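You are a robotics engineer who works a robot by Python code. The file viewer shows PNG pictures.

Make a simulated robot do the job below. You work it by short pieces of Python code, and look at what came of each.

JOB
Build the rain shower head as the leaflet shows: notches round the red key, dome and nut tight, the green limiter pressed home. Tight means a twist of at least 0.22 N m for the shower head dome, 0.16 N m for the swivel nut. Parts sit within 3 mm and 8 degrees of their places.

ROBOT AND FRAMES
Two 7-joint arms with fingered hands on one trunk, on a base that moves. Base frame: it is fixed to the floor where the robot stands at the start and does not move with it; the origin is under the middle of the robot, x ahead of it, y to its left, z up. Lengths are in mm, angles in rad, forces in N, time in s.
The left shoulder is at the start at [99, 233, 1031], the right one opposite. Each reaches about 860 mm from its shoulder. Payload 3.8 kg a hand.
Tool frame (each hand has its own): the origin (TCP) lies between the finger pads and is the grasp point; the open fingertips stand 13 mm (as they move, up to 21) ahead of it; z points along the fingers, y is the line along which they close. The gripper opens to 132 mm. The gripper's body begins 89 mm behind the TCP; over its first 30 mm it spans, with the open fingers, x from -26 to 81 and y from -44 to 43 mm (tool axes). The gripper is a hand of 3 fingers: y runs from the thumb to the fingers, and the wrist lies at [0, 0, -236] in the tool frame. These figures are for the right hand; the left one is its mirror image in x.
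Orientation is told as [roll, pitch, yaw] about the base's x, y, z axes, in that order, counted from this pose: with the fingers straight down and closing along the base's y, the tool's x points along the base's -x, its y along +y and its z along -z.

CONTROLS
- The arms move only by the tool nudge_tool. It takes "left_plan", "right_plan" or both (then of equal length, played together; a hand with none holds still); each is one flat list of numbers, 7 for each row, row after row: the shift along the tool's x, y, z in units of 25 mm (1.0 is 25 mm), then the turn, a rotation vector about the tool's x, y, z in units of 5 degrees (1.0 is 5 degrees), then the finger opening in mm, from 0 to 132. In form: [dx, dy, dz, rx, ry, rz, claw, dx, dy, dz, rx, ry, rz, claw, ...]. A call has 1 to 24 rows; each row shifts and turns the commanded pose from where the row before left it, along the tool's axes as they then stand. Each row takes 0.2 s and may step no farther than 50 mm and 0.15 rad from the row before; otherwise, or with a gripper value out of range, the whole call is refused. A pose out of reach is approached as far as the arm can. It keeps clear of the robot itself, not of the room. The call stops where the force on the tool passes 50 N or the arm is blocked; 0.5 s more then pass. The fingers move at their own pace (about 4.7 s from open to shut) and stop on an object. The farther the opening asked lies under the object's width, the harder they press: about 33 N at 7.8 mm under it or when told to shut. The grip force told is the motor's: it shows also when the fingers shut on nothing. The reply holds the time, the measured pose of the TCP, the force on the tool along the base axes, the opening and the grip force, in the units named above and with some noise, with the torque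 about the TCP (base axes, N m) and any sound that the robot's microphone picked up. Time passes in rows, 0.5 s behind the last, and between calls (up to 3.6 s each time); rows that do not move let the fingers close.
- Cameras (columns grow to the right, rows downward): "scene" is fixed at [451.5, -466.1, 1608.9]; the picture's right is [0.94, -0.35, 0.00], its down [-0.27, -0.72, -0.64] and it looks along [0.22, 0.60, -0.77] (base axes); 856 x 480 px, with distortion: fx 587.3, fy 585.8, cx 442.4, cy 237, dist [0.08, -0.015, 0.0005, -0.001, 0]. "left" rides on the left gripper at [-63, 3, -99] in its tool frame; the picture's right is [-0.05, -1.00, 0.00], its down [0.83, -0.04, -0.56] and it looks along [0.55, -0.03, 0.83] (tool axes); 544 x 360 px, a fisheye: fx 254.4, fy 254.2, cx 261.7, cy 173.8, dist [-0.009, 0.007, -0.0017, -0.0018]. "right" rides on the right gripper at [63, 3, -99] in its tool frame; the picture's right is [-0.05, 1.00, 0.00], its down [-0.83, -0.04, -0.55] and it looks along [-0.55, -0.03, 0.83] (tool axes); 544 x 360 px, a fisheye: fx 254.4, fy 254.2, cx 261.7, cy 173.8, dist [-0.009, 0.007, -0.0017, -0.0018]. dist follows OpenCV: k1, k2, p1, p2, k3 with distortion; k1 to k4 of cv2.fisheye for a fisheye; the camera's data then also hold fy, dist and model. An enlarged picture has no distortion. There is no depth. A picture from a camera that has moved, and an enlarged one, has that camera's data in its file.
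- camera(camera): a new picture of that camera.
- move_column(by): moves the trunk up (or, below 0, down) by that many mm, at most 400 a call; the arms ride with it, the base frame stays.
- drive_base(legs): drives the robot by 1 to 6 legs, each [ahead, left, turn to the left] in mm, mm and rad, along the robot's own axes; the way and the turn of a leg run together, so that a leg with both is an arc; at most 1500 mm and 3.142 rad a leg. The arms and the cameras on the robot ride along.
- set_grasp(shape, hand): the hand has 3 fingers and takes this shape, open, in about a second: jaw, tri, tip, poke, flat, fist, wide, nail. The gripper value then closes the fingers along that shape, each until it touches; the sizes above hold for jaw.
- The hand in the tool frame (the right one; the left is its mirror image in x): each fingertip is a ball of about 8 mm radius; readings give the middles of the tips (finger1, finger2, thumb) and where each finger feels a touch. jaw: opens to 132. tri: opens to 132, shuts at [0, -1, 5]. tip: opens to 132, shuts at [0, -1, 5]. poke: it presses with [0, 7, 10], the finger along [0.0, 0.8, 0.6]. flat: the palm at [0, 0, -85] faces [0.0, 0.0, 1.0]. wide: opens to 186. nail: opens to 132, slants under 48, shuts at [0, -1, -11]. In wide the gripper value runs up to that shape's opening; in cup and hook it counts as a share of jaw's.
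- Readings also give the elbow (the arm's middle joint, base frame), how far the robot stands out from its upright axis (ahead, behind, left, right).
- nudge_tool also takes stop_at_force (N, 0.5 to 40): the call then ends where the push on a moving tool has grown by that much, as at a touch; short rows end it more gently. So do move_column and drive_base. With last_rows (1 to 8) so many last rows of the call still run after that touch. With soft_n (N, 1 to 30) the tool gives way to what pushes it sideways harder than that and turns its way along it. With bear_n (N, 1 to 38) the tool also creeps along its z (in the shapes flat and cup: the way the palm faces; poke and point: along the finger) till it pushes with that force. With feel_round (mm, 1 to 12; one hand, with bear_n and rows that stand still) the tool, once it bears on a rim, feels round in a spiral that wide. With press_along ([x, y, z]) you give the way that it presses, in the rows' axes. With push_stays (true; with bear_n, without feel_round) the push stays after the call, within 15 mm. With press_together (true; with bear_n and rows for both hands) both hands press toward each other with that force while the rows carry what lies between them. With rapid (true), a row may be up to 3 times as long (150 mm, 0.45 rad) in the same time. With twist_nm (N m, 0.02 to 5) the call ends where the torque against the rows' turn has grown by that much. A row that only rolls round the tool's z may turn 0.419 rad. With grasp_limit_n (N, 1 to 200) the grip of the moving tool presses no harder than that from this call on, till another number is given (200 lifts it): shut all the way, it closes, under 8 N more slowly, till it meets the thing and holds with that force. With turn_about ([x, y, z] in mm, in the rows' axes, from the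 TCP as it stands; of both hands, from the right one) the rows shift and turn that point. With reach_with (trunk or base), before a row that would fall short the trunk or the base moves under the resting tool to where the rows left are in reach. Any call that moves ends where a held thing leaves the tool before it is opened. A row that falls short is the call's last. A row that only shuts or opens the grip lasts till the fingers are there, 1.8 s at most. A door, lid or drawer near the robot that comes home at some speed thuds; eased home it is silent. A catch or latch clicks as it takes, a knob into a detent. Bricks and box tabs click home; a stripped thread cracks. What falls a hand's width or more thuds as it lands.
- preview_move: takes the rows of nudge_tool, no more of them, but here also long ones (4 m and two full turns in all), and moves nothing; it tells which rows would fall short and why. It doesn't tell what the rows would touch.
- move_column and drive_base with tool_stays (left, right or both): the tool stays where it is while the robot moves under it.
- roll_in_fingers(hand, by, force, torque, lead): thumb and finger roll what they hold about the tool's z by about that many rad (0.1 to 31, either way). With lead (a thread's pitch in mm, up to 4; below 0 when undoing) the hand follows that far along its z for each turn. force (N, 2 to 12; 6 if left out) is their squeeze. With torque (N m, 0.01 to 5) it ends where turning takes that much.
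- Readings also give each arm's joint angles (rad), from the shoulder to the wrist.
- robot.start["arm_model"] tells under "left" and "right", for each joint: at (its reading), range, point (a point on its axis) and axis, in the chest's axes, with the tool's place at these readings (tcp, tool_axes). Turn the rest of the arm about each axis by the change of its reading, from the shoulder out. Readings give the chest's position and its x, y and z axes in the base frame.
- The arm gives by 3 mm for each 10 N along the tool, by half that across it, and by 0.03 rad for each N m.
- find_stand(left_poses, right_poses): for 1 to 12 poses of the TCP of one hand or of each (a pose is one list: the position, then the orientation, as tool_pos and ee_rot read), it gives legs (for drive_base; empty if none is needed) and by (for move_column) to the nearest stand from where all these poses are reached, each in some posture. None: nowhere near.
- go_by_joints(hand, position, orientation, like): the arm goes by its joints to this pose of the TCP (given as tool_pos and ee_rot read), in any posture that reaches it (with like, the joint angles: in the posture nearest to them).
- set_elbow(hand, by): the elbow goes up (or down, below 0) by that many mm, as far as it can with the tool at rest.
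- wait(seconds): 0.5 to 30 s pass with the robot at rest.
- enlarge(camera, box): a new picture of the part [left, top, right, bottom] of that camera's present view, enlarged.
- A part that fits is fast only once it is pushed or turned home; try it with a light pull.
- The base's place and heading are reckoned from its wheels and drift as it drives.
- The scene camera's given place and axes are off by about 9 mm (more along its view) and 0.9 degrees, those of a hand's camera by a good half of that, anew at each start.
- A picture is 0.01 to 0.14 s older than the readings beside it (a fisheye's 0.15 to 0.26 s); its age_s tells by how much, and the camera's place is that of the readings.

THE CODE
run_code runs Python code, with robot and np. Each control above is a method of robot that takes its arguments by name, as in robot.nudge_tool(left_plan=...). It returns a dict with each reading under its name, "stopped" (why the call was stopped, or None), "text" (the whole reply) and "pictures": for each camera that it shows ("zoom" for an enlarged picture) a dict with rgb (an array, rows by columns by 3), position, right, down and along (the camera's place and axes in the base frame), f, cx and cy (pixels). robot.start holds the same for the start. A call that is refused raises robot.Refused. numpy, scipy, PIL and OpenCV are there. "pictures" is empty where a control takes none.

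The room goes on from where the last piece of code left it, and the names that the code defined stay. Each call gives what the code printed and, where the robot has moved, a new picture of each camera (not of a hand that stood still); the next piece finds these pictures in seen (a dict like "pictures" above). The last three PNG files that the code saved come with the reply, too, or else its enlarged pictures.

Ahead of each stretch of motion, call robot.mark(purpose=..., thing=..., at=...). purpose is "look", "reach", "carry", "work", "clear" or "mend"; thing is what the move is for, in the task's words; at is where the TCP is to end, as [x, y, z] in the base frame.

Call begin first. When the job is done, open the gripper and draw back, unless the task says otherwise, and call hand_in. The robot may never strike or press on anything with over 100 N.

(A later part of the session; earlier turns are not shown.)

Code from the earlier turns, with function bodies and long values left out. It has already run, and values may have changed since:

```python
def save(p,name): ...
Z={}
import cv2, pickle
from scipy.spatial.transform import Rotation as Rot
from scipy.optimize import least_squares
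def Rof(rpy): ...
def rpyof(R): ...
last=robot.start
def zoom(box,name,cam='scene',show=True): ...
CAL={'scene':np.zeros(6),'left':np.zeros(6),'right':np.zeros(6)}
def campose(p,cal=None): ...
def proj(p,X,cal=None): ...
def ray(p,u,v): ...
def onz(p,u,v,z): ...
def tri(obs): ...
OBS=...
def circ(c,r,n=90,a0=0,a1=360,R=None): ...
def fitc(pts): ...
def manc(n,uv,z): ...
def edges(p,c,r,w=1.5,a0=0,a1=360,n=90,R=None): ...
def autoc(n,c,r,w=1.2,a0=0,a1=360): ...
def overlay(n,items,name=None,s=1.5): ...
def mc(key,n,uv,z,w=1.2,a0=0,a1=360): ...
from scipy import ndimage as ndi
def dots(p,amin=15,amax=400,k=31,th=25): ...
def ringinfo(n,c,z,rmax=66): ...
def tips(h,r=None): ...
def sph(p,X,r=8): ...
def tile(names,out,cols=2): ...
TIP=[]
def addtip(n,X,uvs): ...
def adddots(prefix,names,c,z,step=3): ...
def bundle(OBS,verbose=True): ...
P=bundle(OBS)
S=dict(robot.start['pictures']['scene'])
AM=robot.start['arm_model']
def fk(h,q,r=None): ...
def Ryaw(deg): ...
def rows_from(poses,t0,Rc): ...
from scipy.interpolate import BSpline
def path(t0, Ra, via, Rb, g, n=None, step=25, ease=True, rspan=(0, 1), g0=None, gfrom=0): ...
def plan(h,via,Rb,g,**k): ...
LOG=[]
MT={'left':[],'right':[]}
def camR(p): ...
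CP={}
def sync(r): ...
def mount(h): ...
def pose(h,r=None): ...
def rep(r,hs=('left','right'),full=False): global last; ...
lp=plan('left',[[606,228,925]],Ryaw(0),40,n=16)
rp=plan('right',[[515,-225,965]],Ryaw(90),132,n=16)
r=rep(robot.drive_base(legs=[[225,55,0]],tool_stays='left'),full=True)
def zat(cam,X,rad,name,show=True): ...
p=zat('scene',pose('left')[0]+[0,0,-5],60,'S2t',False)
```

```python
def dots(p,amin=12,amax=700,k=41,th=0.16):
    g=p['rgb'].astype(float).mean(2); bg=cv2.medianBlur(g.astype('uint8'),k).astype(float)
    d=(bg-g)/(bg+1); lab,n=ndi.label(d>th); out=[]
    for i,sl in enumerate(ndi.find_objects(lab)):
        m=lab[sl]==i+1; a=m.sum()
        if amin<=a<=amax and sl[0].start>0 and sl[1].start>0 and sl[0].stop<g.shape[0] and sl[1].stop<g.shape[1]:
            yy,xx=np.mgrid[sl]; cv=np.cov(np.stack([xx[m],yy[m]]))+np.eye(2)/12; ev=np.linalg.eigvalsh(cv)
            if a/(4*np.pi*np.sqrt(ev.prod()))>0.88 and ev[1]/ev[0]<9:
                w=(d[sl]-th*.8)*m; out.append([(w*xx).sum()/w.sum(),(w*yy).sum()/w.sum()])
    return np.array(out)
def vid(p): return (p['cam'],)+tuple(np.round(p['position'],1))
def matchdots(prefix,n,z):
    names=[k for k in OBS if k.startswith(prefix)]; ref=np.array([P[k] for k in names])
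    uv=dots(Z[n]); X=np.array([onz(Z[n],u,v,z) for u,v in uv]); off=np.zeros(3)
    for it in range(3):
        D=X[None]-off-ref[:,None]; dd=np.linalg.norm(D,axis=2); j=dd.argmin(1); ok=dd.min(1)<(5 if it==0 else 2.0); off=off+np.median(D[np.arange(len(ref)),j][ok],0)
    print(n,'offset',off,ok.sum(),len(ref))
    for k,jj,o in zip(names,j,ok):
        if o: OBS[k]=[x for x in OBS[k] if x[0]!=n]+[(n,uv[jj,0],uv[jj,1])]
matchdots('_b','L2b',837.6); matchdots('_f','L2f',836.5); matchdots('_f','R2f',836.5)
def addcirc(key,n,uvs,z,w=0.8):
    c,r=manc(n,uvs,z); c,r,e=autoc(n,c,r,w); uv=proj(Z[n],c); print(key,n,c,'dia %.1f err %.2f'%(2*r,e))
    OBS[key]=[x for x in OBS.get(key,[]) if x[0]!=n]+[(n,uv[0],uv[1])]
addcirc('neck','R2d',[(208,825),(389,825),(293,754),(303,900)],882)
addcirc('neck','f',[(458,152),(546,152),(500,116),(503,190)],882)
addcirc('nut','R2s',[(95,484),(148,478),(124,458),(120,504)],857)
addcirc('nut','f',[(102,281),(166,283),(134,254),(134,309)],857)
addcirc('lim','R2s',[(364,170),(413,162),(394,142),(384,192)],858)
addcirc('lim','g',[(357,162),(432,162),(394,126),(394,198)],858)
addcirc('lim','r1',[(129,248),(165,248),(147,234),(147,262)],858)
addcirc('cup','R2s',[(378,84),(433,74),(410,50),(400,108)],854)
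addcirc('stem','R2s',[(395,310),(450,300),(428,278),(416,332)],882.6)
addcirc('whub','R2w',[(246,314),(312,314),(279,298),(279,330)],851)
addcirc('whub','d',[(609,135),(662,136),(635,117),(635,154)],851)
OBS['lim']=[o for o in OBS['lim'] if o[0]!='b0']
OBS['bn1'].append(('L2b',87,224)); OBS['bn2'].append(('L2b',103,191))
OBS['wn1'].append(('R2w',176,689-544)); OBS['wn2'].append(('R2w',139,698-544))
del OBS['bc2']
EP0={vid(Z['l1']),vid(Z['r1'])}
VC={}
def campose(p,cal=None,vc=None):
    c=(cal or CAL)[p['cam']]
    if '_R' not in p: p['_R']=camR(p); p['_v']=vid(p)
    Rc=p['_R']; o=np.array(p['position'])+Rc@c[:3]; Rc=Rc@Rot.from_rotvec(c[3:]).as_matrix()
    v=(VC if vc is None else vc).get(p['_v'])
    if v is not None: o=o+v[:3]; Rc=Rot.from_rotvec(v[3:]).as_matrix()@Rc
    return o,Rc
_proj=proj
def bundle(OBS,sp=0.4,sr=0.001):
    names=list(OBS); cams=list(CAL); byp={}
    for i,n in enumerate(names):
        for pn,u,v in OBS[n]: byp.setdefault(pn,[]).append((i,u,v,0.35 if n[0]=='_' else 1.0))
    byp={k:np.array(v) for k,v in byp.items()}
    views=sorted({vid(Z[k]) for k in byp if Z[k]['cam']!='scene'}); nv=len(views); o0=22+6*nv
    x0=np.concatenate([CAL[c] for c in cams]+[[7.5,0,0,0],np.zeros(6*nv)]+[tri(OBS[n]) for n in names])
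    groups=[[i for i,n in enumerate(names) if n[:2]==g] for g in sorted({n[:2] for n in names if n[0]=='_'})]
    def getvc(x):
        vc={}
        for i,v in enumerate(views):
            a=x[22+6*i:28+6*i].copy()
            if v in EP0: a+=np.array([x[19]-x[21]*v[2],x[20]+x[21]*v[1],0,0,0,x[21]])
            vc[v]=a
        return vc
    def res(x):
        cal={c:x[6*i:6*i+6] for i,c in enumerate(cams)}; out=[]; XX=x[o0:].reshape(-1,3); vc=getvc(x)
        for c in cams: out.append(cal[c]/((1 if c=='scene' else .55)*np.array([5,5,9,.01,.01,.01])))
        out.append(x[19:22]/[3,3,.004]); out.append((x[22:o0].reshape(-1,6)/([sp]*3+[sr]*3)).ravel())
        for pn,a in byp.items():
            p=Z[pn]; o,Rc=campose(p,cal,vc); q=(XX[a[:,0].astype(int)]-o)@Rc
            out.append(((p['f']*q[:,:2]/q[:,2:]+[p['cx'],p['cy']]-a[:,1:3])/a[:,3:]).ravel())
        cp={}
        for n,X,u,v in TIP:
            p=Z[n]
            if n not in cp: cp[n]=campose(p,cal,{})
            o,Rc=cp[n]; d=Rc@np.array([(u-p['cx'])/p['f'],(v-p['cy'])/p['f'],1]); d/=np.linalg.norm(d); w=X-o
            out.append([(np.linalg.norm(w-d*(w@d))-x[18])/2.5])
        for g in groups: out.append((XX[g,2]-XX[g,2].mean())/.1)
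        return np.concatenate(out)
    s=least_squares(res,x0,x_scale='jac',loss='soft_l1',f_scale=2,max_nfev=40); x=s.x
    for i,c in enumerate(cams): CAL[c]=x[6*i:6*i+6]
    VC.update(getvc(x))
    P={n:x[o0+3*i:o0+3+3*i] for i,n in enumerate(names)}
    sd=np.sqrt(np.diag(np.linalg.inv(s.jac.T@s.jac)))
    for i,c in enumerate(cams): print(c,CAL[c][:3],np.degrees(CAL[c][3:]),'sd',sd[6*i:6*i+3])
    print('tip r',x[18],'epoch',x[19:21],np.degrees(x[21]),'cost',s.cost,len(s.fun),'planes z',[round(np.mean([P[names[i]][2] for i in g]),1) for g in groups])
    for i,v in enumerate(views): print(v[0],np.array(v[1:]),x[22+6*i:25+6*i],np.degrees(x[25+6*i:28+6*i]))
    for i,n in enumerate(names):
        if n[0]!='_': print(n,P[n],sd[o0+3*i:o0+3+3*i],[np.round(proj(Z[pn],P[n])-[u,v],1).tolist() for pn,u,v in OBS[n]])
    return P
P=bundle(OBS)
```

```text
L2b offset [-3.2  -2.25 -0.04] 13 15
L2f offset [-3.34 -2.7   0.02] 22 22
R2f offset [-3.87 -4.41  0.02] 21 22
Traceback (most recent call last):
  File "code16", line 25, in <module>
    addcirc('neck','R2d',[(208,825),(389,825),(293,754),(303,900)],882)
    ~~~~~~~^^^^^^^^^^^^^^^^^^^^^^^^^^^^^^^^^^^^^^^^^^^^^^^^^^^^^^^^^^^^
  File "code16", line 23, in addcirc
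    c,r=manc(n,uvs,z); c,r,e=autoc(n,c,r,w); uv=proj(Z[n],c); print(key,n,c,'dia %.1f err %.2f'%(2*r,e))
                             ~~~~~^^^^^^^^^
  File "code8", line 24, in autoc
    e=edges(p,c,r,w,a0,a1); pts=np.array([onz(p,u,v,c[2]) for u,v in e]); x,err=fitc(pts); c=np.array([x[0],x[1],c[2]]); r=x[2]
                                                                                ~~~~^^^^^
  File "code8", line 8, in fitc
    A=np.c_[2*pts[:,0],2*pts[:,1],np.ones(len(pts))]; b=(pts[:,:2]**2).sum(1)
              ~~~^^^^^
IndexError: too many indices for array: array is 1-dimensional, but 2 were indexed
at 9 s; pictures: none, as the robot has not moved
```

```python
addcirc('neck','R2d',[(208,281),(389,281),(293,210),(303,356)],882)
addcirc('neck','f',[(458,152),(546,152),(500,116),(503,190)],882)
addcirc('nut','R2s',[(95,484),(148,478),(124,458),(120,504)],857)
addcirc('nut','f',[(102,281),(166,283),(134,254),(134,309)],857)
addcirc('lim','R2s',[(364,170),(413,162),(394,142),(384,192)],858)
addcirc('lim','g',[(357,162),(432,162),(394,126),(394,198)],858)
addcirc('lim','r1',[(129,248),(165,248),(147,234),(147,262)],858)
addcirc('cup','R2s',[(378,84),(433,74),(410,50),(400,108)],854)
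addcirc('stem','R2s',[(395,310),(450,300),(428,278),(416,332)],882.6)
addcirc('whub','R2w',[(246,314),(312,314),(279,298),(279,330)],851)
addcirc('whub','d',[(609,135),(662,136),(635,117),(635,154)],851)
OBS['lim']=[o for o in OBS['lim'] if o[0]!='b0']
OBS['bn1'].append(('L2b',87,224)); OBS['bn2'].append(('L2b',103,191))
OBS['wn1'].append(('R2w',176,689-544)); OBS['wn2'].append(('R2w',139,698-544))
del OBS['bc2']
EP0={vid(Z['l1']),vid(Z['r1'])}
VC={}
def campose(p,cal=None,vc=None):
    c=(cal or CAL)[p['cam']]
    if '_R' not in p: p['_R']=camR(p); p['_v']=vid(p)
    Rc=p['_R']; o=np.array(p['position'])+Rc@c[:3]; Rc=Rc@Rot.from_rotvec(c[3:]).as_matrix()
    v=(VC if vc is None else vc).get(p['_v'])
    if v is not None: o=o+v[:3]; Rc=Rot.from_rotvec(v[3:]).as_matrix()@Rc
    return o,Rc
def bundle(OBS,sp=0.4,sr=0.001):
    names=list(OBS); cams=list(CAL); byp={}
    for i,n in enumerate(names):
        for pn,u,v in OBS[n]: byp.setdefault(pn,[]).append((i,u,v,0.35 if n[0]=='_' else 1.0))
    byp={k:np.array(v) for k,v in byp.items()}
    views=sorted({vid(Z[k]) for k in byp if Z[k]['cam']!='scene'}); nv=len(views); o0=22+6*nv
    x0=np.concatenate([CAL[c] for c in cams]+[[7.5,0,0,0],np.zeros(6*nv)]+[tri(OBS[n]) for n in names])
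    groups=[[i for i,n in enumerate(names) if n[:2]==g] for g in sorted({n[:2] for n in names if n[0]=='_'})]
    def getvc(x):
        vc={}
        for i,v in enumerate(views):
            a=x[22+6*i:28+6*i].copy()
            if v in EP0: a+=np.array([x[19]-x[21]*v[2],x[20]+x[21]*v[1],0,0,0,x[21]])
            vc[v]=a
        return vc
    def res(x):
        cal={c:x[6*i:6*i+6] for i,c in enumerate(cams)}; out=[]; XX=x[o0:].reshape(-1,3); vc=getvc(x)
        for c in cams: out.append(cal[c]/((1 if c=='scene' else .55)*np.array([5,5,9,.01,.01,.01])))
        out.append(x[19:22]/[3,3,.004]); out.append((x[22:o0].reshape(-1,6)/([sp]*3+[sr]*3)).ravel())
        for pn,a in byp.items():
            p=Z[pn]; o,Rc=campose(p,cal,vc); q=(XX[a[:,0].astype(int)]-o)@Rc
            out.append(((p['f']*q[:,:2]/q[:,2:]+[p['cx'],p['cy']]-a[:,1:3])/a[:,3:]).ravel())
        cp={}
        for n,X,u,v in TIP:
            p=Z[n]
            if n not in cp: cp[n]=campose(p,cal,{})
            o,Rc=cp[n]; d=Rc@np.array([(u-p['cx'])/p['f'],(v-p['cy'])/p['f'],1]); d/=np.linalg.norm(d); w=X-o
            out.append([(np.linalg.norm(w-d*(w@d))-x[18])/2.5])
        for g in groups: out.append((XX[g,2]-XX[g,2].mean())/.1)
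        return np.concatenate(out)
    s=least_squares(res,x0,x_scale='jac',loss='soft_l1',f_scale=2,max_nfev=40); x=s.x
    for i,c in enumerate(cams): CAL[c]=x[6*i:6*i+6]
    VC.update(getvc(x))
    P={n:x[o0+3*i:o0+3+3*i] for i,n in enumerate(names)}
    sd=np.sqrt(np.diag(np.linalg.inv(s.jac.T@s.jac)))
    for i,c in enumerate(cams): print(c,CAL[c][:3],np.degrees(CAL[c][3:]),'sd',sd[6*i:6*i+3])
    print('tip r',x[18],'epoch',x[19:21],np.degrees(x[21]),'cost',s.cost,len(s.fun),'planes z',[round(np.mean([P[names[i]][2] for i in g]),1) for g in groups])
    for i,v in enumerate(views): print(v[0],np.array(v[1:]),x[22+6*i:25+6*i],np.degrees(x[25+6*i:28+6*i]))
    for i,n in enumerate(names):
        if n[0]!='_': print(n,P[n],sd[o0+3*i:o0+3+3*i],[np.round(proj(Z[pn],P[n])-[u,v],1).tolist() for pn,u,v in OBS[n]])
    return P
P=bundle(OBS)
```

```text
neck R2d [ 772.28 -109.79  882.  ] dia 26.4 err 0.01
neck f [ 776.73 -106.33  882.  ] dia 26.3 err 0.00
nut R2s [660.73 -97.76 857.  ] dia 18.9 err 0.04
nut f [665.16 -93.97 857.  ] dia 19.0 err 0.06
lim R2s [ 604.05 -195.43  858.  ] dia 12.0 err 0.04
lim g [ 608.14 -191.71  858.  ] dia 11.9 err 0.03
lim r1 [ 607.89 -191.82  858.  ] dia 12.1 err 0.04
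cup R2s [ 604.16 -215.28  854.  ] dia 13.1 err 0.00
stem R2s [ 599.95 -165.89  882.6 ] dia 14.9 err 0.14
whub R2w [755.58 229.32 851.  ] dia 18.4 err 0.04
whub d [758.96 236.58 851.  ] dia 18.7 err 0.04
scene [-0.68  8.77 12.58] [0.27 0.86 0.46] sd [1.58 1.77 2.57]
left [ 5.39  3.38 -0.7 ] [ 0.18  0.14 -0.12] sd [0.87 1.28 1.95]
right [ 1.9  -1.82  2.7 ] [-0.13 -0.   -0.07] sd [0.76 1.27 1.92]
tip r 6.5117019868508645 epoch [-3.8  -1.47] -0.06895726298265106 cost 66.75630993779006 484 planes z [np.float64(838.6), np.float64(837.5)]
left [ 621.2  240.1 1135. ] [ 0.02 -0.02  0.16] [-0.01 -0.03 -0.02]
left [ 668.1  229.7 1022.8] [-0.01 -0.05 -0.16] [0.01 0.02 0.02]
right [ 390.4 -167.  1135.1] [-0.08 -0.    0.06] [-0.01  0.02  0.02]
right [ 736.6 -234.2 1064.1] [ 0.08  0.09 -0.02] [ 0.03  0.   -0.03]
washer [ 598.05 -112.4   855.72] [0.71 0.68 2.3 ] [[0.2, 0.9], [0.5, 0.8], [-0.5, 0.7]]
stem [ 600.58 -164.94  883.82] [0.69 0.69 2.21] [[-0.1, 1.3], [-1.0, 0.7], [-0.5, 1.1], [-0.4, 1.4]]
lim [ 604.63 -194.83  859.04] [0.71 0.72 2.23] [[0.0, -0.0], [-0.0, 0.1], [0.3, 0.2]]
cup [ 604.63 -214.76  854.84] [0.76 0.76 2.24] [[0.2, -0.6], [0.1, -0.4], [0.1, -0.3]]
bc1 [573.22 -91.56 841.24] [0.7  0.68 2.32] [[0.1, 0.5], [0.5, -0.1], [0.5, -0.2]]
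bc3 [ 627.89 -237.81  842.39] [0.88 0.84 2.38] [[0.3, -1.0], [-0.8, -0.8]]
bc4 [ 585.81 -240.94  840.71] [0.86 0.84 2.37] [[-0.2, 0.4], [0.3, 0.4]]
nut [661.71 -97.27 858.61] [0.62 0.63 2.23] [[-0.1, 0.2], [-0.0, 0.1], [-0.2, 0.1], [-0.2, 0.2]]
neck [ 773.05 -109.9   884.14] [0.72 0.77 2.24] [[0.2, 0.5], [-0.2, -0.3], [-0.8, 0.0]]
key [788.81  58.21 850.78] [0.91 0.84 2.27] [[3.3, 0.1], [1.7, 0.3], [0.1, 1.7]]
bknob [602.92 225.58 849.75] [0.9  0.94 2.3 ] [[-0.2, 0.0], [0.1, -0.2]]
bn1 [638.69 285.31 838.34] [1.   1.07 2.34] [[0.0, 0.2], [1.0, 0.1], [-1.2, -0.1]]
bn2 [647.64 279.13 838.34] [0.99 1.04 2.33] [[-2.1, 0.2], [0.4, -0.8], [-0.1, -0.2]]
wn1 [780.95 170.02 837.49] [0.88 1.01 2.27] [[-0.3, 1.1], [-0.4, -0.6], [0.1, 0.3]]
wn2 [791.4  173.93 837.42] [0.9  1.02 2.26] [[-1.6, 0.8], [0.1, -0.5], [-0.5, 0.1]]
whub [757.13 235.48 850.62] [0.98 1.31 2.31] [[0.1, -0.1], [0.1, -0.1]]
at 9 s; pictures: none, as the robot has not moved
```

```python
MX=np.diag([-1.,1,1])
def mount(h):
    a=[m[0] for m in MT['right']]+[MX@m[0] for m in MT['left']]
    m=np.clip(np.mean(a,0),[62.5,2.5,-99.5],[63.5,3.5,-98.5])
    return (m if h=='right' else MX@m), Rot.from_matrix([x[1] for x in MT[h]]).mean().as_matrix()
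def go(h,via,R=None,g=None,nk={},**k):
    return rep(robot.nudge_tool(**{h+'_plan':plan(h,via,R,g,**k)},**nk),(h,))
def rows(h,rws,**nk):
    return rep(robot.nudge_tool(**{h+'_plan':[float(x) for r in rws for x in r]},**nk),(h,))
def row(g,x=0,y=0,z=0,rx=0,ry=0,rz=0): return [x/25,y/25,z/25,rx/5,ry/5,rz/5,g]
robot.mark(purpose='reach',thing='blue nozzle plate',at=[603,223.5,852])
go('left',[[602.9,223.5,858.5]],Ryaw(0),26,step=20)
r=rows('left',[row(26,z=1.2)]*10,stop_at_force=3)
```

```text
t: 10.5
left_tool_pos: [603.3, 223.7, 857.2]
left_ee_rot: [0.0, 0.001, 0.002]
left_ft_force: [-0.4, 0.7, 0.9]
left_torque: [0.0, 0.05, 0.02]
left_gripper_width: 25.8
left_gripper_force: 0.0
left_fingertips: [[-11.8, 20.6, 5.3], [12.2, 20.4, 5.4], [0.0, -21.7, 4.0]]
left joints allow a turn about the tool's z of: [2.793, -3.142]
left pose [603.26 222.08 859.12] [-0.02  0.15  0.16] q [2.189, 1.384, -1.365, 2.354, -1.302, 1.485, -0.119]
t: 12.8
left_tool_pos: [603.8, 224.3, 851.5]
left_ee_rot: [0.0, 0.001, 0.002]
left_ft_force: [0.1, 0.0, 0.3]
left_torque: [0.01, -0.03, -0.02]
left_gripper_width: 26.5
left_gripper_force: 0.2
left_fingertips: [[-11.8, 20.6, 5.3], [12.2, 20.4, 5.4], [0.0, -21.7, 4.0]]
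left_touch: [[-10.6, 19.9, 14.4], -, -]
left joints allow a turn about the tool's z of: [2.793, -3.142]
stopped in row 9 (left hand): the force on the tool changed by as much as was asked; the commanded pose now lies on the row's line, as far along as the tool got
left pose [603.44 223.53 851.12] [0.08 0.07 0.1 ] q [2.169, 1.381, -1.37, 2.356, -1.326, 1.475, -0.12]
at 13 s; pictures: scene, left
```

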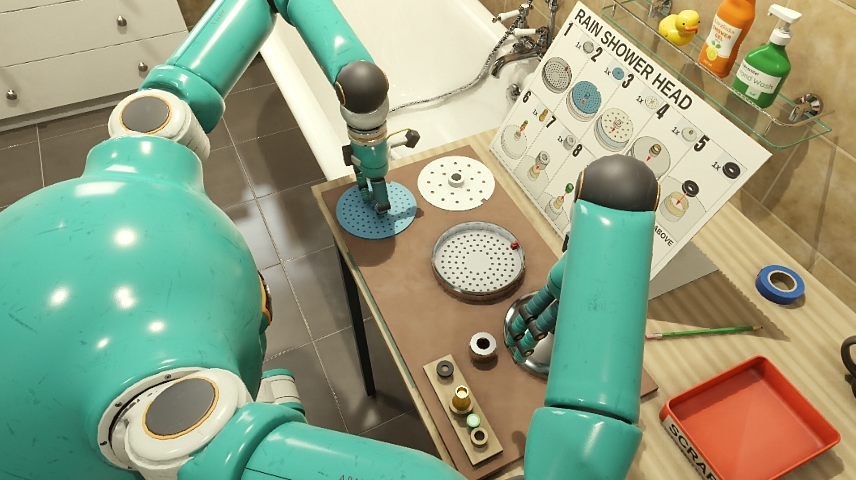

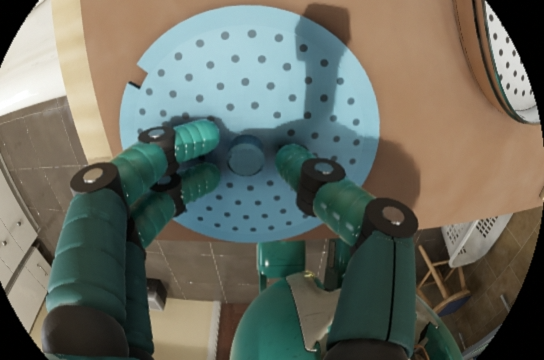

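```python
zat('left',[603,225.6,838],74,'L3b',False); matchdots('_b','L3b',838.5)
r=rows('left',[row(0)]*3,bear_n=3,grasp_limit_n=15)
p=zat('left',[603,225.6,845],30,'L3k')
p=zat('scene',[603,225.6,845],40,'S3k')
```

```text
L3b offset [-0.06 -0.8  -0.05] 10 15
t: 14.3
left_tool_pos: [603.6, 222.4, 850.5]
left_ee_rot: [0.001, 0.001, -0.003]
left_ft_force: [-1.5, -2.3, 3.5]
left_mean force: [-0.03, -0.87, 1.28]
left_torque: [-0.04, 0.01, 0.0]
left_gripper_width: 9.9
left_gripper_force: 14.7
left_fingertips: [[-11.7, 12.0, 4.8], [11.7, 11.2, 4.8], [0.0, -12.9, 3.5]]
left_touch: [[-8.1, 8.4, 6.2], [6.3, 8.0, 5.4], [0.3, -7.2, 5.3]]
left joints allow a turn about the tool's z of: [2.793, -3.142]
left pose [603.93 222.42 850.33] [-0.02  0.04 -0.04] q [2.168, 1.377, -1.37, 2.356, -1.328, 1.473, -0.115]
at 14 s; pictures: scene, left, L3k.png, S3k.png
```

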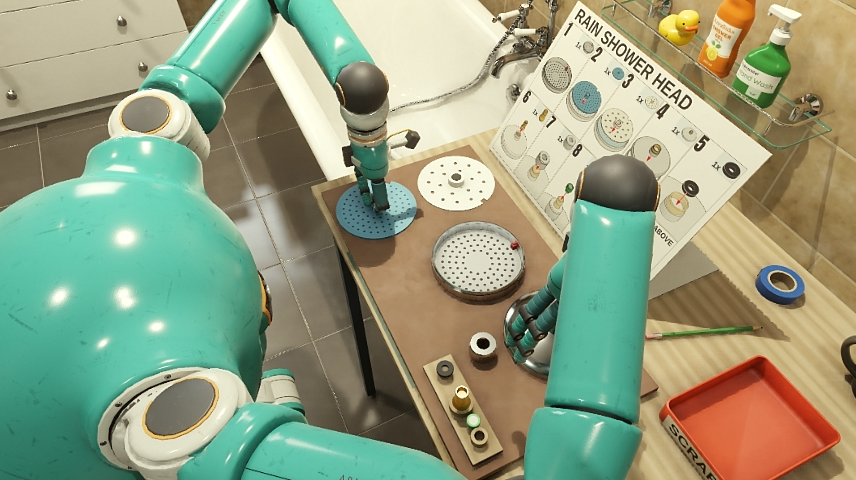

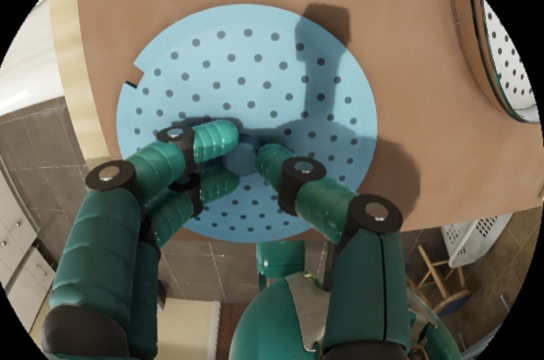

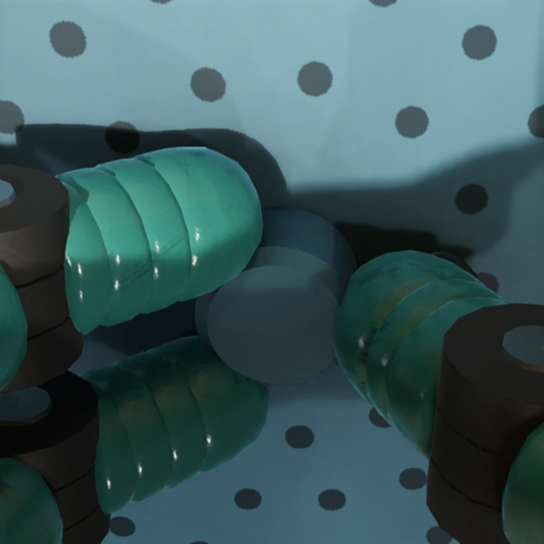

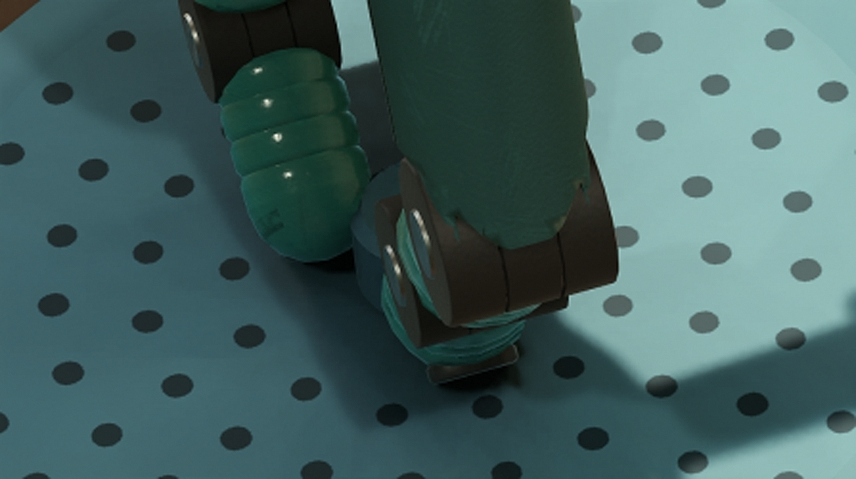

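```python
def ringfit(n,c,z):
    uv=dots(Z[n]); X=np.array([onz(Z[n],u,v,z) for u,v in uv]); d=np.hypot(*(X[:,:2]-c[:2]).T); out=[]
    for (lo,hi),N in zip([(21,27),(32,38),(43,49),(54,60)],[13,19,25,31]):
        m=(d>lo)&(d<hi); x,e=fitc(X[m]); a=np.arctan2(X[m,1]-x[1],X[m,0]-x[0]); ph=np.angle(np.exp(1j*a*N).mean())/N; out.append((x[0],x[1],x[2],N,ph))
    return np.array(out)
rf=ringfit('e',np.array([720.5,53]),837.5); rb=ringfit('L2b',np.array([603,225.6]),838.6); print(rf,rb,sep='\n')
FC=np.r_[rf[:,:2].mean(0),837.5]; BC=np.r_[rb[:,:2].mean(0),838.6]
k1=onz(Z['key'],338,289,837.5); k2=onz(Z['key'],376,338,837.5); km=(k1+k2)/2-FC
KEY=np.degrees(np.arctan2(km[1],km[0])); nb=(P['bn1']+P['bn2'])/2-BC; NB=np.degrees(np.arctan2(nb[1],nb[0]))
print('face',FC,'key angle',KEY,'r',np.linalg.norm(km),'w',np.linalg.norm(k1-k2),'notch',NB,np.linalg.norm(P['bn1']-P['bn2']))
PAT=np.concatenate([np.stack([r*np.cos(a),r*np.sin(a),0*a],1) for _,_,r,N,ph in rb for a in [ph+np.arange(int(N))*2*np.pi/N-np.radians(NB)]])
def Rz(d): return Rot.from_euler('z',d,degrees=True).as_matrix()
def fitpat(names,c,R,pat=None,gates=(4,2,1),pr=True):
    pat=PAT if pat is None else pat; c=np.array(c,float); D={n:dots(Z[n]) for n in names}
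    for gate in gates:
        M=[]
        for n in names:
            p=Z[n]; uv=proj(p,c+pat@R.T); sc=p['f']/np.linalg.norm(c-p['position'])
            dd=np.linalg.norm(uv[:,None]-D[n][None],axis=2); j=dd.argmin(1); ok=dd.min(1)<gate*sc; M.append((p,pat[ok],D[n][j[ok]]))
        f=lambda x:np.concatenate([(proj(p,c+x[:3]+a@(Rot.from_rotvec(x[3:]).as_matrix()@R).T)-b).ravel() for p,a,b in M])
        s=least_squares(f,np.zeros(6),loss='soft_l1',f_scale=.5); c=c+s.x[:3]; R=Rot.from_rotvec(s.x[3:]).as_matrix()@R
    if pr: print(names,c,Rot.from_matrix(R).as_euler('zyx',degrees=True),'(yaw, tilt y, tilt x) n',[len(m[1]) for m in M],'err %.2f'%np.median(abs(s.fun)))
    return c,R
fitpat(['e'],FC,Rz(KEY)); fitpat(['L3b'],BC,Rz(NB))
zat('left',BC,74,'L4b',False); c,R=fitpat(['L4b'],BC,Rz(NB))
t,Rt=pose('left'); hc=Rt.T@(c-t); hR=Rt.T@R; print('in hand',hc)
Rg=Rz(KEY)@hR.T; tg=np.r_[FC[:2],869]-Rg@hc; print(tg,np.degrees(rpyof(Rg)))
robot.mark(purpose='carry',thing='blue nozzle plate',at=[float(tg[0]),float(tg[1]),853])
r=go('left',[t+[0,0,42],[tg[0]-25,tg[1]+35,tg[2]+16],tg],Rg,0,step=24,rspan=(.1,.95))
t,Rt=pose('left'); c=t+Rt@hc; R=Rt@hR
for cam,n in [('left','L5'),('scene','S5'),('right','R5')]:
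    zat(cam,c-[0,0,8],85,n); fitpat([n],c,R)
```

```text
[[720.23  53.11  24.04  13.    -0.04]
 [720.24  53.13  35.06  19.     0.16]
 [720.24  53.11  46.08  25.     0.02]
 [720.24  53.16  57.07  31.    -0.07]]
[[602.79 225.62  24.03  13.    -0.13]
 [602.78 225.62  35.05  19.     0.05]
 [602.79 225.63  46.06  25.    -0.11]
 [602.78 225.64  57.07  31.    -0.01]]
face [720.24  53.13 837.5 ] key angle 4.440329602820446 r 63.444139208819585 w 7.412853911312807 notch 54.489254533455245 10.879581597670615
['e'] [720.07  52.8  837.98] [ 4.5   0.05 -0.07] (yaw, tilt y, tilt x) n [88] err 0.08
['L3b'] [602.99 224.86 839.22] [54.5   0.04  0.12] (yaw, tilt y, tilt x) n [55] err 0.07
['L4b'] [603.91 225.33 838.74] [54.37  0.02  0.07] (yaw, tilt y, tilt x) n [52] err 0.06
in hand [ 0.02  2.91 11.59]
[718.04  51.25 880.6 ] [ -0.09   0.02 -49.97]
t: 17.5
left_tool_pos: [717.3, 52.9, 878.0]
left_ee_rot: [-0.001, -0.003, -0.868]
left_ft_force: [-0.8, 0.0, -1.1]
left_torque: [0.05, 0.01, -0.01]
left_gripper_width: 9.9
left_gripper_force: 14.9
left_fingertips: [[-11.7, 12.0, 4.8], [11.7, 11.2, 4.8], [-0.4, -12.3, 2.8]]
left_touch: [[-6.5, 7.3, 4.9], [7.0, 7.8, 5.0], [0.5, -6.8, 4.2]]
left joints allow a turn about the tool's z of: [1.92, -4.538]
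left pose [717.98  51.34 878.38] [ -0.06  -0.01 -49.73] q [2.238, 0.75, -1.321, 1.642, -1.367, 1.611, -1.045]
['L5'] [720.26  53.22 866.92] [ 4.49  0.18 -0.  ] (yaw, tilt y, tilt x) n [53] err 0.07
['S5'] [718.59  53.01 867.29] [ 4.48  0.2  -0.22] (yaw, tilt y, tilt x) n [61] err 0.08
['R5'] [719.32  54.06 867.18] [ 4.48  0.24 -0.18] (yaw, tilt y, tilt x) n [60] err 0.07
at 18 s; pictures: scene, left, L5.png, S5.png, R5.png
```

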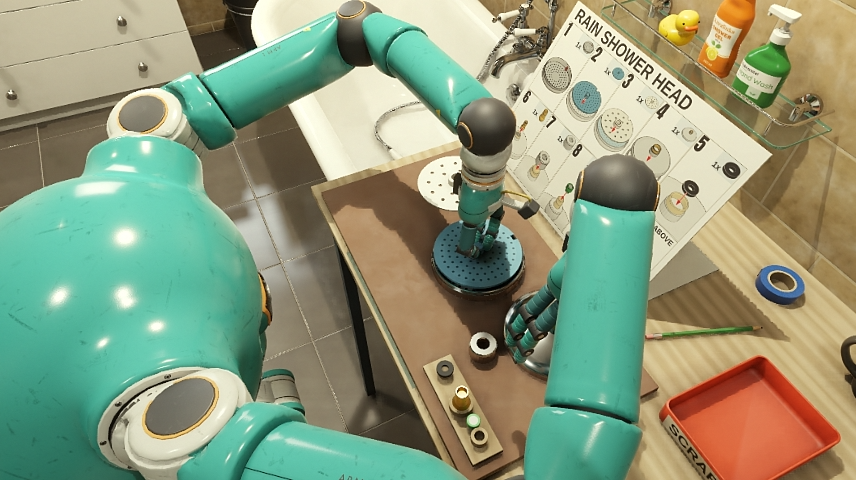

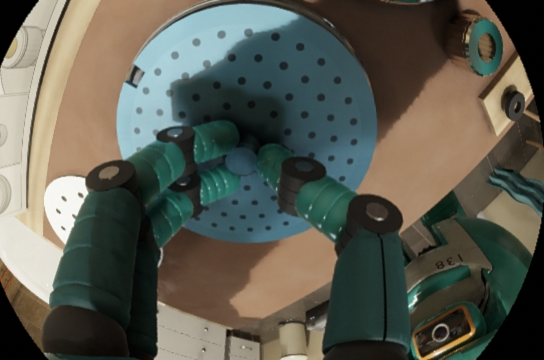

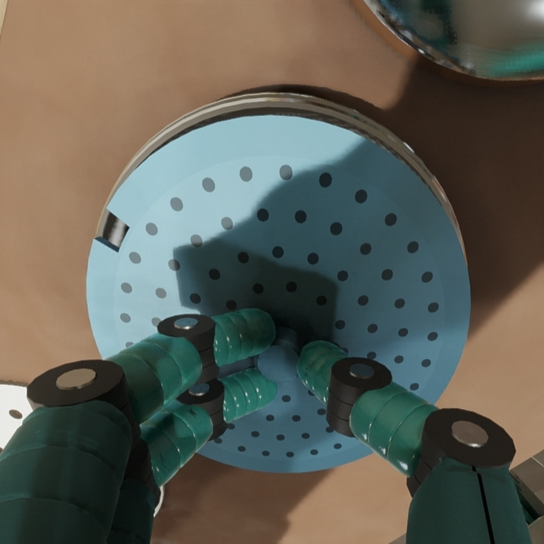

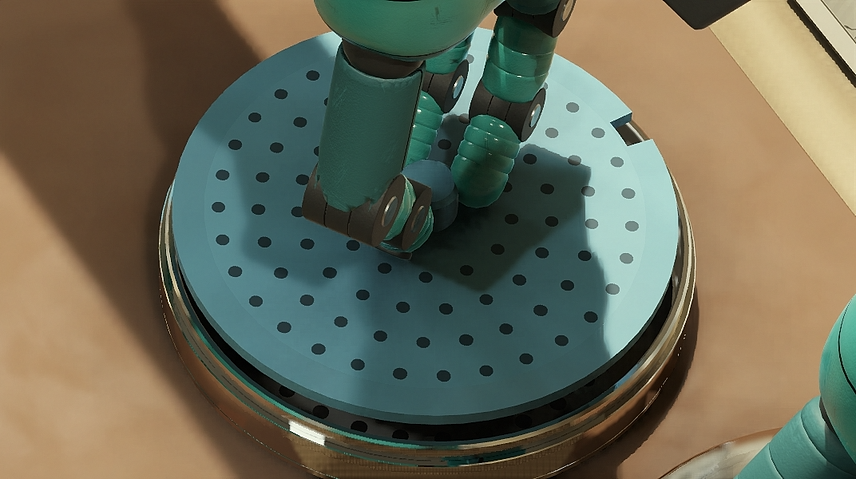

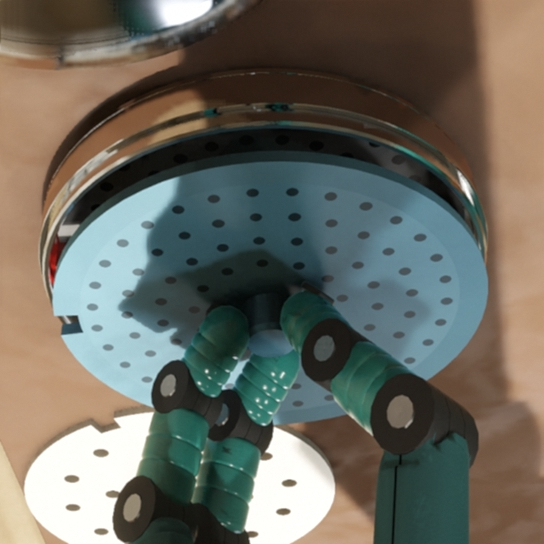

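```python
print(Z['R5']['position'],Z['R2f']['position'],np.degrees(Rot.from_matrix(camR(Z['R5'])@camR(Z['R2f']).T).as_rotvec()))
for h in MT: print(np.array([m[0] for m in MT[h]]).T)
print(np.array([l['right_tool_pos'] for l in LOG]).T)
def samepose(n,ref):
    for k in ['position','right','down','along']: Z[n][k]=Z[ref][k]
    Z[n].pop('_R',None)
samepose('R5','R2f')
fitpat(['R2f'],FC,Rz(KEY)); fitpat(['R5'],c,R)
f0,_=fitpat(['R2f','e'],FC,Rz(KEY)); c1,R1=fitpat(['R5','S5'],c,R)
print(f0-c1)
```

```text
[ 736.8 -233.9 1064.1] [ 736.6 -234.2 1064.1] [-0.01 -0.    0.01]
[[ -62.71  -63.41  -63.51  -62.8   -62.2   -62.79  -64.48]
 [   2.21    1.41    3.87    0.97    1.58    2.79    2.02]
 [ -98.66  -99.06  -98.46 -100.76  -98.46  -98.66  -99.01]]
[[  63.     62.61   61.71   61.71   61.71   61.61   61.61]
 [   1.36    4.88    1.74    1.64    1.64    1.64    1.77]
 [-100.33  -97.12  -98.62  -98.52  -98.52  -98.52  -98.62]]
[[ 516.   738.7  738.9  738.8  738.7  738.8]
 [-226.4 -172.3 -172.2 -172.2 -172.4 -172.1]
 [ 966.2  965.6  965.6  965.6  965.6  965.6]]
['R2f'] [720.25  52.86 837.68] [ 4.47 -0.03 -0.03] (yaw, tilt y, tilt x) n [79] err 0.05
['R5'] [719.39  53.97 867.32] [ 4.44  0.24 -0.15] (yaw, tilt y, tilt x) n [60] err 0.07
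['R2f', 'e'] [720.24  53.12 837.49] [ 4.49 -0.   -0.01] (yaw, tilt y, tilt x) n [79, 88] err 0.08
['R5', 'S5'] [719.01  53.73 866.8 ] [ 4.47 -0.39 -0.3 ] (yaw, tilt y, tilt x) n [51, 61] err 0.79
[  1.22  -0.61 -29.3 ]
at 18 s; pictures: none, as the robot has not moved
```

```python
def wrows(h,ds,g):
    t,R=pose(h); return [row(g,*(R.T@np.array(d,float))) for d in ds]
r=rows('left',wrows('left',[[1.3,-.5,-2]]+[[0,0,-2.5]]*8+[[0,0,-1.5]]*6,0),stop_at_force=3)
t,Rt=pose('left'); c=t+Rt@hc; R=Rt@hR
for cam,n in [('left','L6'),('scene','S6'),('right','R6')]:
    zat(cam,c,85,n); fitpat([n],c,R)
```

```text
t: 20.8
left_tool_pos: [718.8, 51.9, 852.4]
left_ee_rot: [-0.001, -0.003, -0.868]
left_ft_force: [-0.5, -0.4, 0.1]
left_torque: [0.03, -0.01, -0.03]
left_gripper_width: 9.9
left_gripper_force: 15.1
left_fingertips: [[-11.7, 12.0, 4.8], [11.7, 11.2, 4.8], [-0.4, -12.3, 2.8]]
left_touch: [[-8.3, 7.4, 5.0], [6.6, 8.8, 5.2], [-0.5, -7.2, 4.5]]
left joints allow a turn about the tool's z of: [1.92, -4.538]
stopped in row 14 (left hand): the force on the tool changed by as much as was asked; the commanded pose now lies on the row's line, as far along as the tool got
left pose [719.36  51.88 853.43] [ -0.13  -0.03 -49.66] q [2.197, 0.744, -1.34, 1.653, -1.407, 1.576, -1.042]
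['L6'] [721.66  53.8  842.07] [4.57 0.08 0.13] (yaw, tilt y, tilt x) n [53] err 0.06
['S6'] [720.38  52.88 842.24] [ 4.52  0.04 -0.05] (yaw, tilt y, tilt x) n [62] err 0.07
['R6'] [720.83  53.17 841.45] [ 4.53 -0.   -0.1 ] (yaw, tilt y, tilt x) n [51] err 0.07
at 21 s; pictures: scene, left, L6.png, S6.png, R6.png
```

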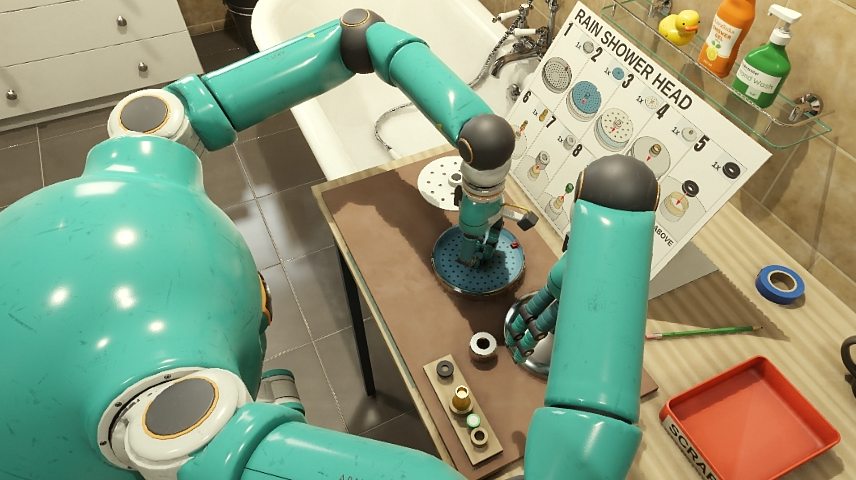

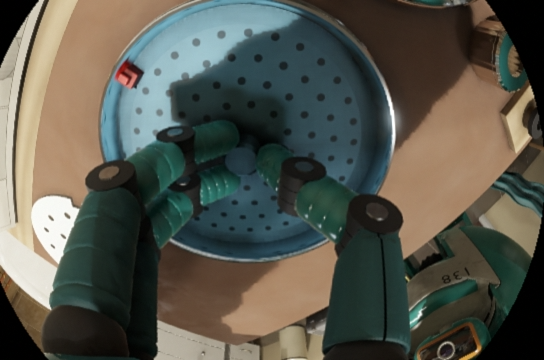

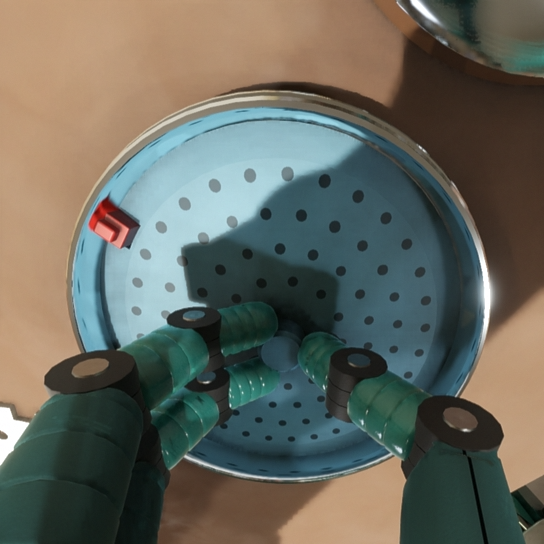

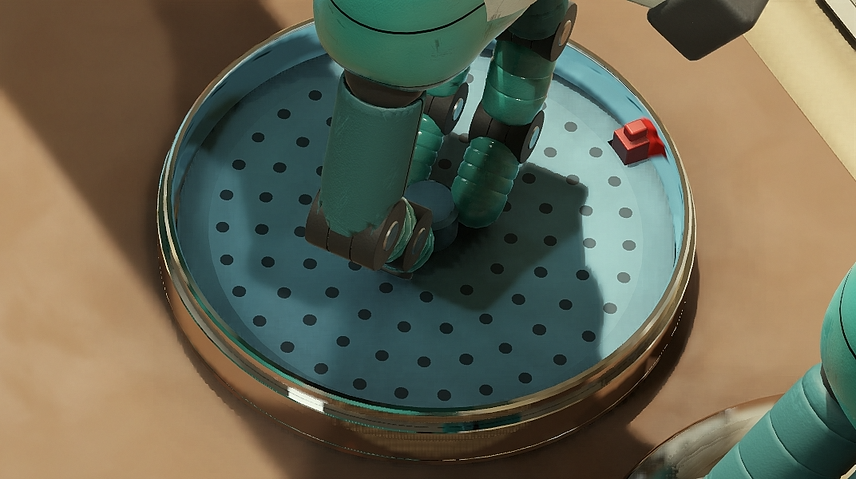

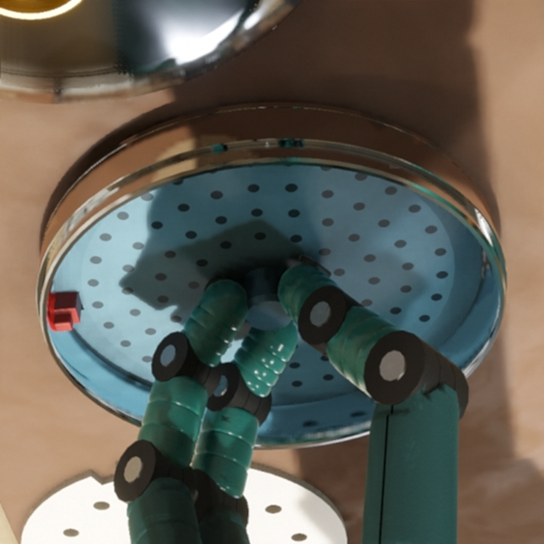

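```python
uv=dots(Z['d'],amin=60); X=np.array([onz(Z['d'],u,v,837.5) for u,v in uv]); WC=np.array([757.1,235.5,837.5]); dd=np.linalg.norm(X-WC,axis=1)
cw,rw,e=autoc('d',WC,69.6); print('white',cw,rw,e); print(autoc('R2w',WC,69.6,1,10,170))
nw=(P['wn1']+P['wn2'])/2-cw; NW=np.degrees(np.arctan2(nw[1],nw[0])); print(NW)
for x,q in zip(X[dd<65],dd[dd<65]): print(np.round(q,1),np.round(np.degrees(np.arctan2(x[1]-cw[1],x[0]-cw[0]))-NW,1),end=' | ')
t,Rt=pose('left'); Rg=Ryaw(-35); tg=np.r_[WC[:2],864]-Rg@[0,1.6,0]
robot.mark(purpose='clear',thing='blue nozzle plate',at=[float(t[0]),float(t[1]),870])
ps=[(t,Rt,24),(t+[0,0,3],Rt,43),(t+[0,0,14],Rt,43)]
r=rep(robot.nudge_tool(left_plan=rows_from(ps[:1],t,Rt)),('left',))
robot.mark(purpose='reach',thing='white plate',at=[float(tg[0]),float(tg[1]),851])
t,Rt=pose('left')
r=go('left',[t+[0,0,55],tg+[0,0,45],tg],Rg,43,step=30,rspan=(.15,.9))
zat('left',WC,74,'L7'); zat('scene',WC,74,'S7')
```

```text
white [757.09 235.51 837.5 ] 69.93193076771203 0.05721758952032019
(array([757.24, 235.71, 837.5 ]), np.float64(70.04036387063826), np.float64(0.046623683250686554))
-65.40500728530539
50.0 135.1 | 50.0 105.1 | 50.1 165.1 | 30.4 120.0 | 50.1 75.1 | 50.1 195.1 | 30.1 180.0 | 30.0 60.1 | 50.0 45.0 | 50.1 225.0 | 30.0 240.0 | 30.0 0.2 | 50.1 15.1 | 50.0 -105.0 | 30.0 -60.0 | 50.1 -14.9 | 50.0 -74.9 | 50.0 -44.9 | t: 22.3
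left_tool_pos: [718.8, 52.0, 852.5]
left_ee_rot: [-0.001, -0.003, -0.868]
left_ft_force: [0.3, 0.4, 0.7]
left_mean force: [-0.17, -0.05, 0.45]
left_torque: [0.0, -0.01, 0.01]
left_gripper_width: 23.8
left_gripper_force: 9.3
left_fingertips: [[-12.2, 18.4, 5.3], [12.2, 17.4, 5.0], [-0.2, -21.1, 3.0]]
left joints allow a turn about the tool's z of: [1.92, -4.538]
left pose [719.39  51.97 853.5 ] [ -0.13  -0.03 -49.67] q [2.197, 0.744, -1.34, 1.653, -1.407, 1.578, -1.042]
t: 25.0
left_tool_pos: [755.9, 234.1, 864.3]
left_ee_rot: [0.003, 0.0, -0.619]
left_ft_force: [-0.5, 0.0, 0.5]
left_torque: [-0.01, 0.0, -0.01]
left_gripper_width: 43.8
left_gripper_force: 0.1
left_fingertips: [[-12.2, 29.6, 5.0], [11.9, 30.1, 4.8], [-0.3, -31.6, 4.2]]
left joints allow a turn about the tool's z of: [1.745, -4.189]
left pose [754.67 233.4  863.8 ] [  0.28  -0.05 -35.28] q [2.098, 1.196, -1.312, 1.761, -1.389, 1.604, -1.145]
at 25 s; pictures: scene, left, L7.png, S7.png
```

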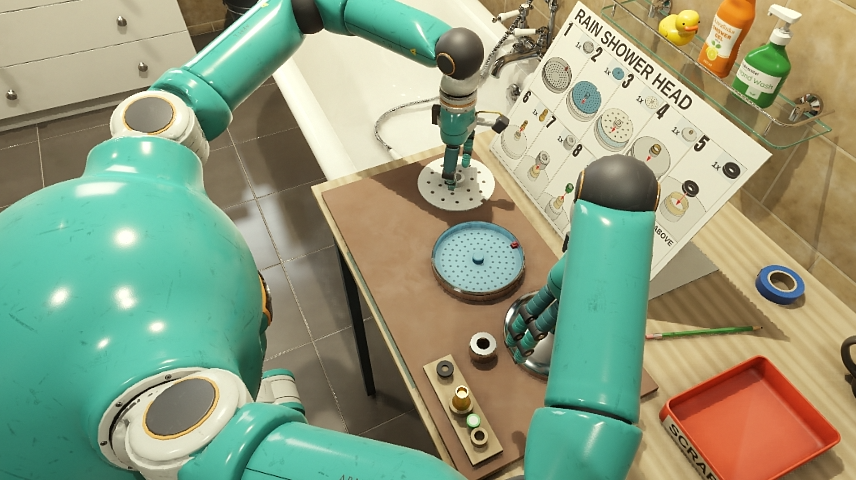

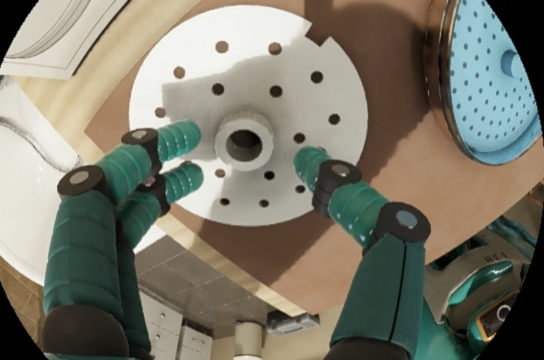

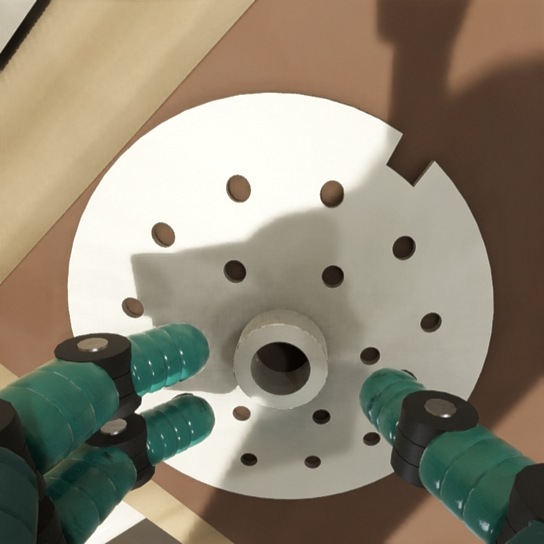

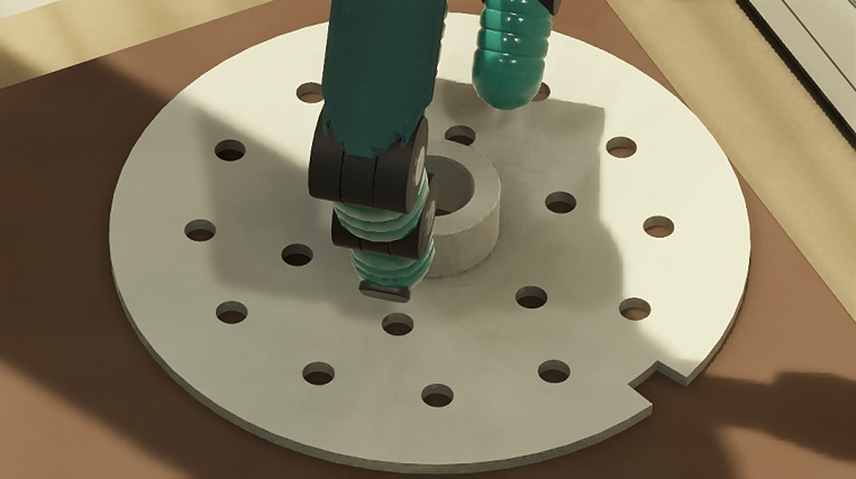

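```python
a=np.radians(np.arange(12)*30+15); b=np.radians(np.arange(6)*60)
WP=np.r_[np.stack([50.05*np.cos(a),50.05*np.sin(a),0*a],1),np.stack([30.03*np.cos(b),30.03*np.sin(b),0*b],1)]
_dots=dots
def dots(p,amin=12,amax=1100,k=61,th=0.2): return _dots(p,amin,amax,k,th)
c,R=fitpat(['L7'],WC,Rz(NW),WP); fitpat(['S7'],WC,Rz(NW),WP); fitpat(['R2w'],WC,Rz(NW),WP)
zat('scene',FC+[0,0,4],85,'S7f',False); fitpat(['S7f'],FC+[0,0,4],Rz(KEY))
zat('right',FC+[0,0,4],85,'R7f',False); fitpat(['R7f'],FC+[0,0,4],Rz(KEY))
t,Rt=pose('left'); hc=Rt.T@(c-t); print('in hand',hc)
d=hc-np.array([0,2.0,13.2])
r=rows('left',[row(43,d[0]*.7,d[1]*.7,d[2]*.4),row(40,d[0]*.3,d[1]*.3,d[2]*.4),row(34,0,0,d[2]*.2),row(0),row(0)],grasp_limit_n=15)
zat('left',WC,74,'L8'); c,R=fitpat(['L8'],c,R,WP); t,Rt=pose('left'); hc=Rt.T@(c-t); hR=Rt.T@R; print('in hand',hc)
```

```text
['L7'] [756.83 235.16 837.29] [-65.2   -0.32   0.38] (yaw, tilt y, tilt x) n [14] err 0.19
['S7'] [756.11 232.98 839.95] [-65.37  -0.15  -0.13] (yaw, tilt y, tilt x) n [14] err 0.15
['R2w'] [757.19 234.81 837.87] [-65.39  -0.05   0.  ] (yaw, tilt y, tilt x) n [16] err 0.03
['S7f'] [720.44  53.   842.07] [ 4.52  0.04 -0.03] (yaw, tilt y, tilt x) n [88] err 0.06
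['R7f'] [720.75  53.1  841.48] [ 4.52 -0.02 -0.08] (yaw, tilt y, tilt x) n [82] err 0.05
in hand [-0.72  2.55 26.52]
t: 27.0
left_tool_pos: [758.3, 233.9, 850.5]
left_ee_rot: [0.006, 0.001, -0.62]
left_ft_force: [1.2, 0.4, 0.3]
left_mean force: [0.18, -0.02, 0.1]
left_torque: [0.01, -0.04, -0.02]
left_gripper_width: 26.0
left_gripper_force: 15.3
left_fingertips: [[-12.3, 19.1, 3.8], [11.5, 20.5, 3.6], [-0.5, -18.4, 3.4]]
left_touch: [[-7.8, 14.9, 4.4], [9.3, 14.6, 4.8], [0.7, -12.2, 2.9]]
left joints allow a turn about the tool's z of: [1.745, -4.189]
left pose [757.21 233.92 849.59] [  0.38  -0.01 -35.43] q [2.077, 1.19, -1.319, 1.765, -1.41, 1.583, -1.143]
['L8'] [758.16 236.71 837.2 ] [-65.27  -0.11   0.  ] (yaw, tilt y, tilt x) n [10] err 0.16
in hand [ 0.85  2.74 12.41]
at 27 s; pictures: scene, left, L8.png
```

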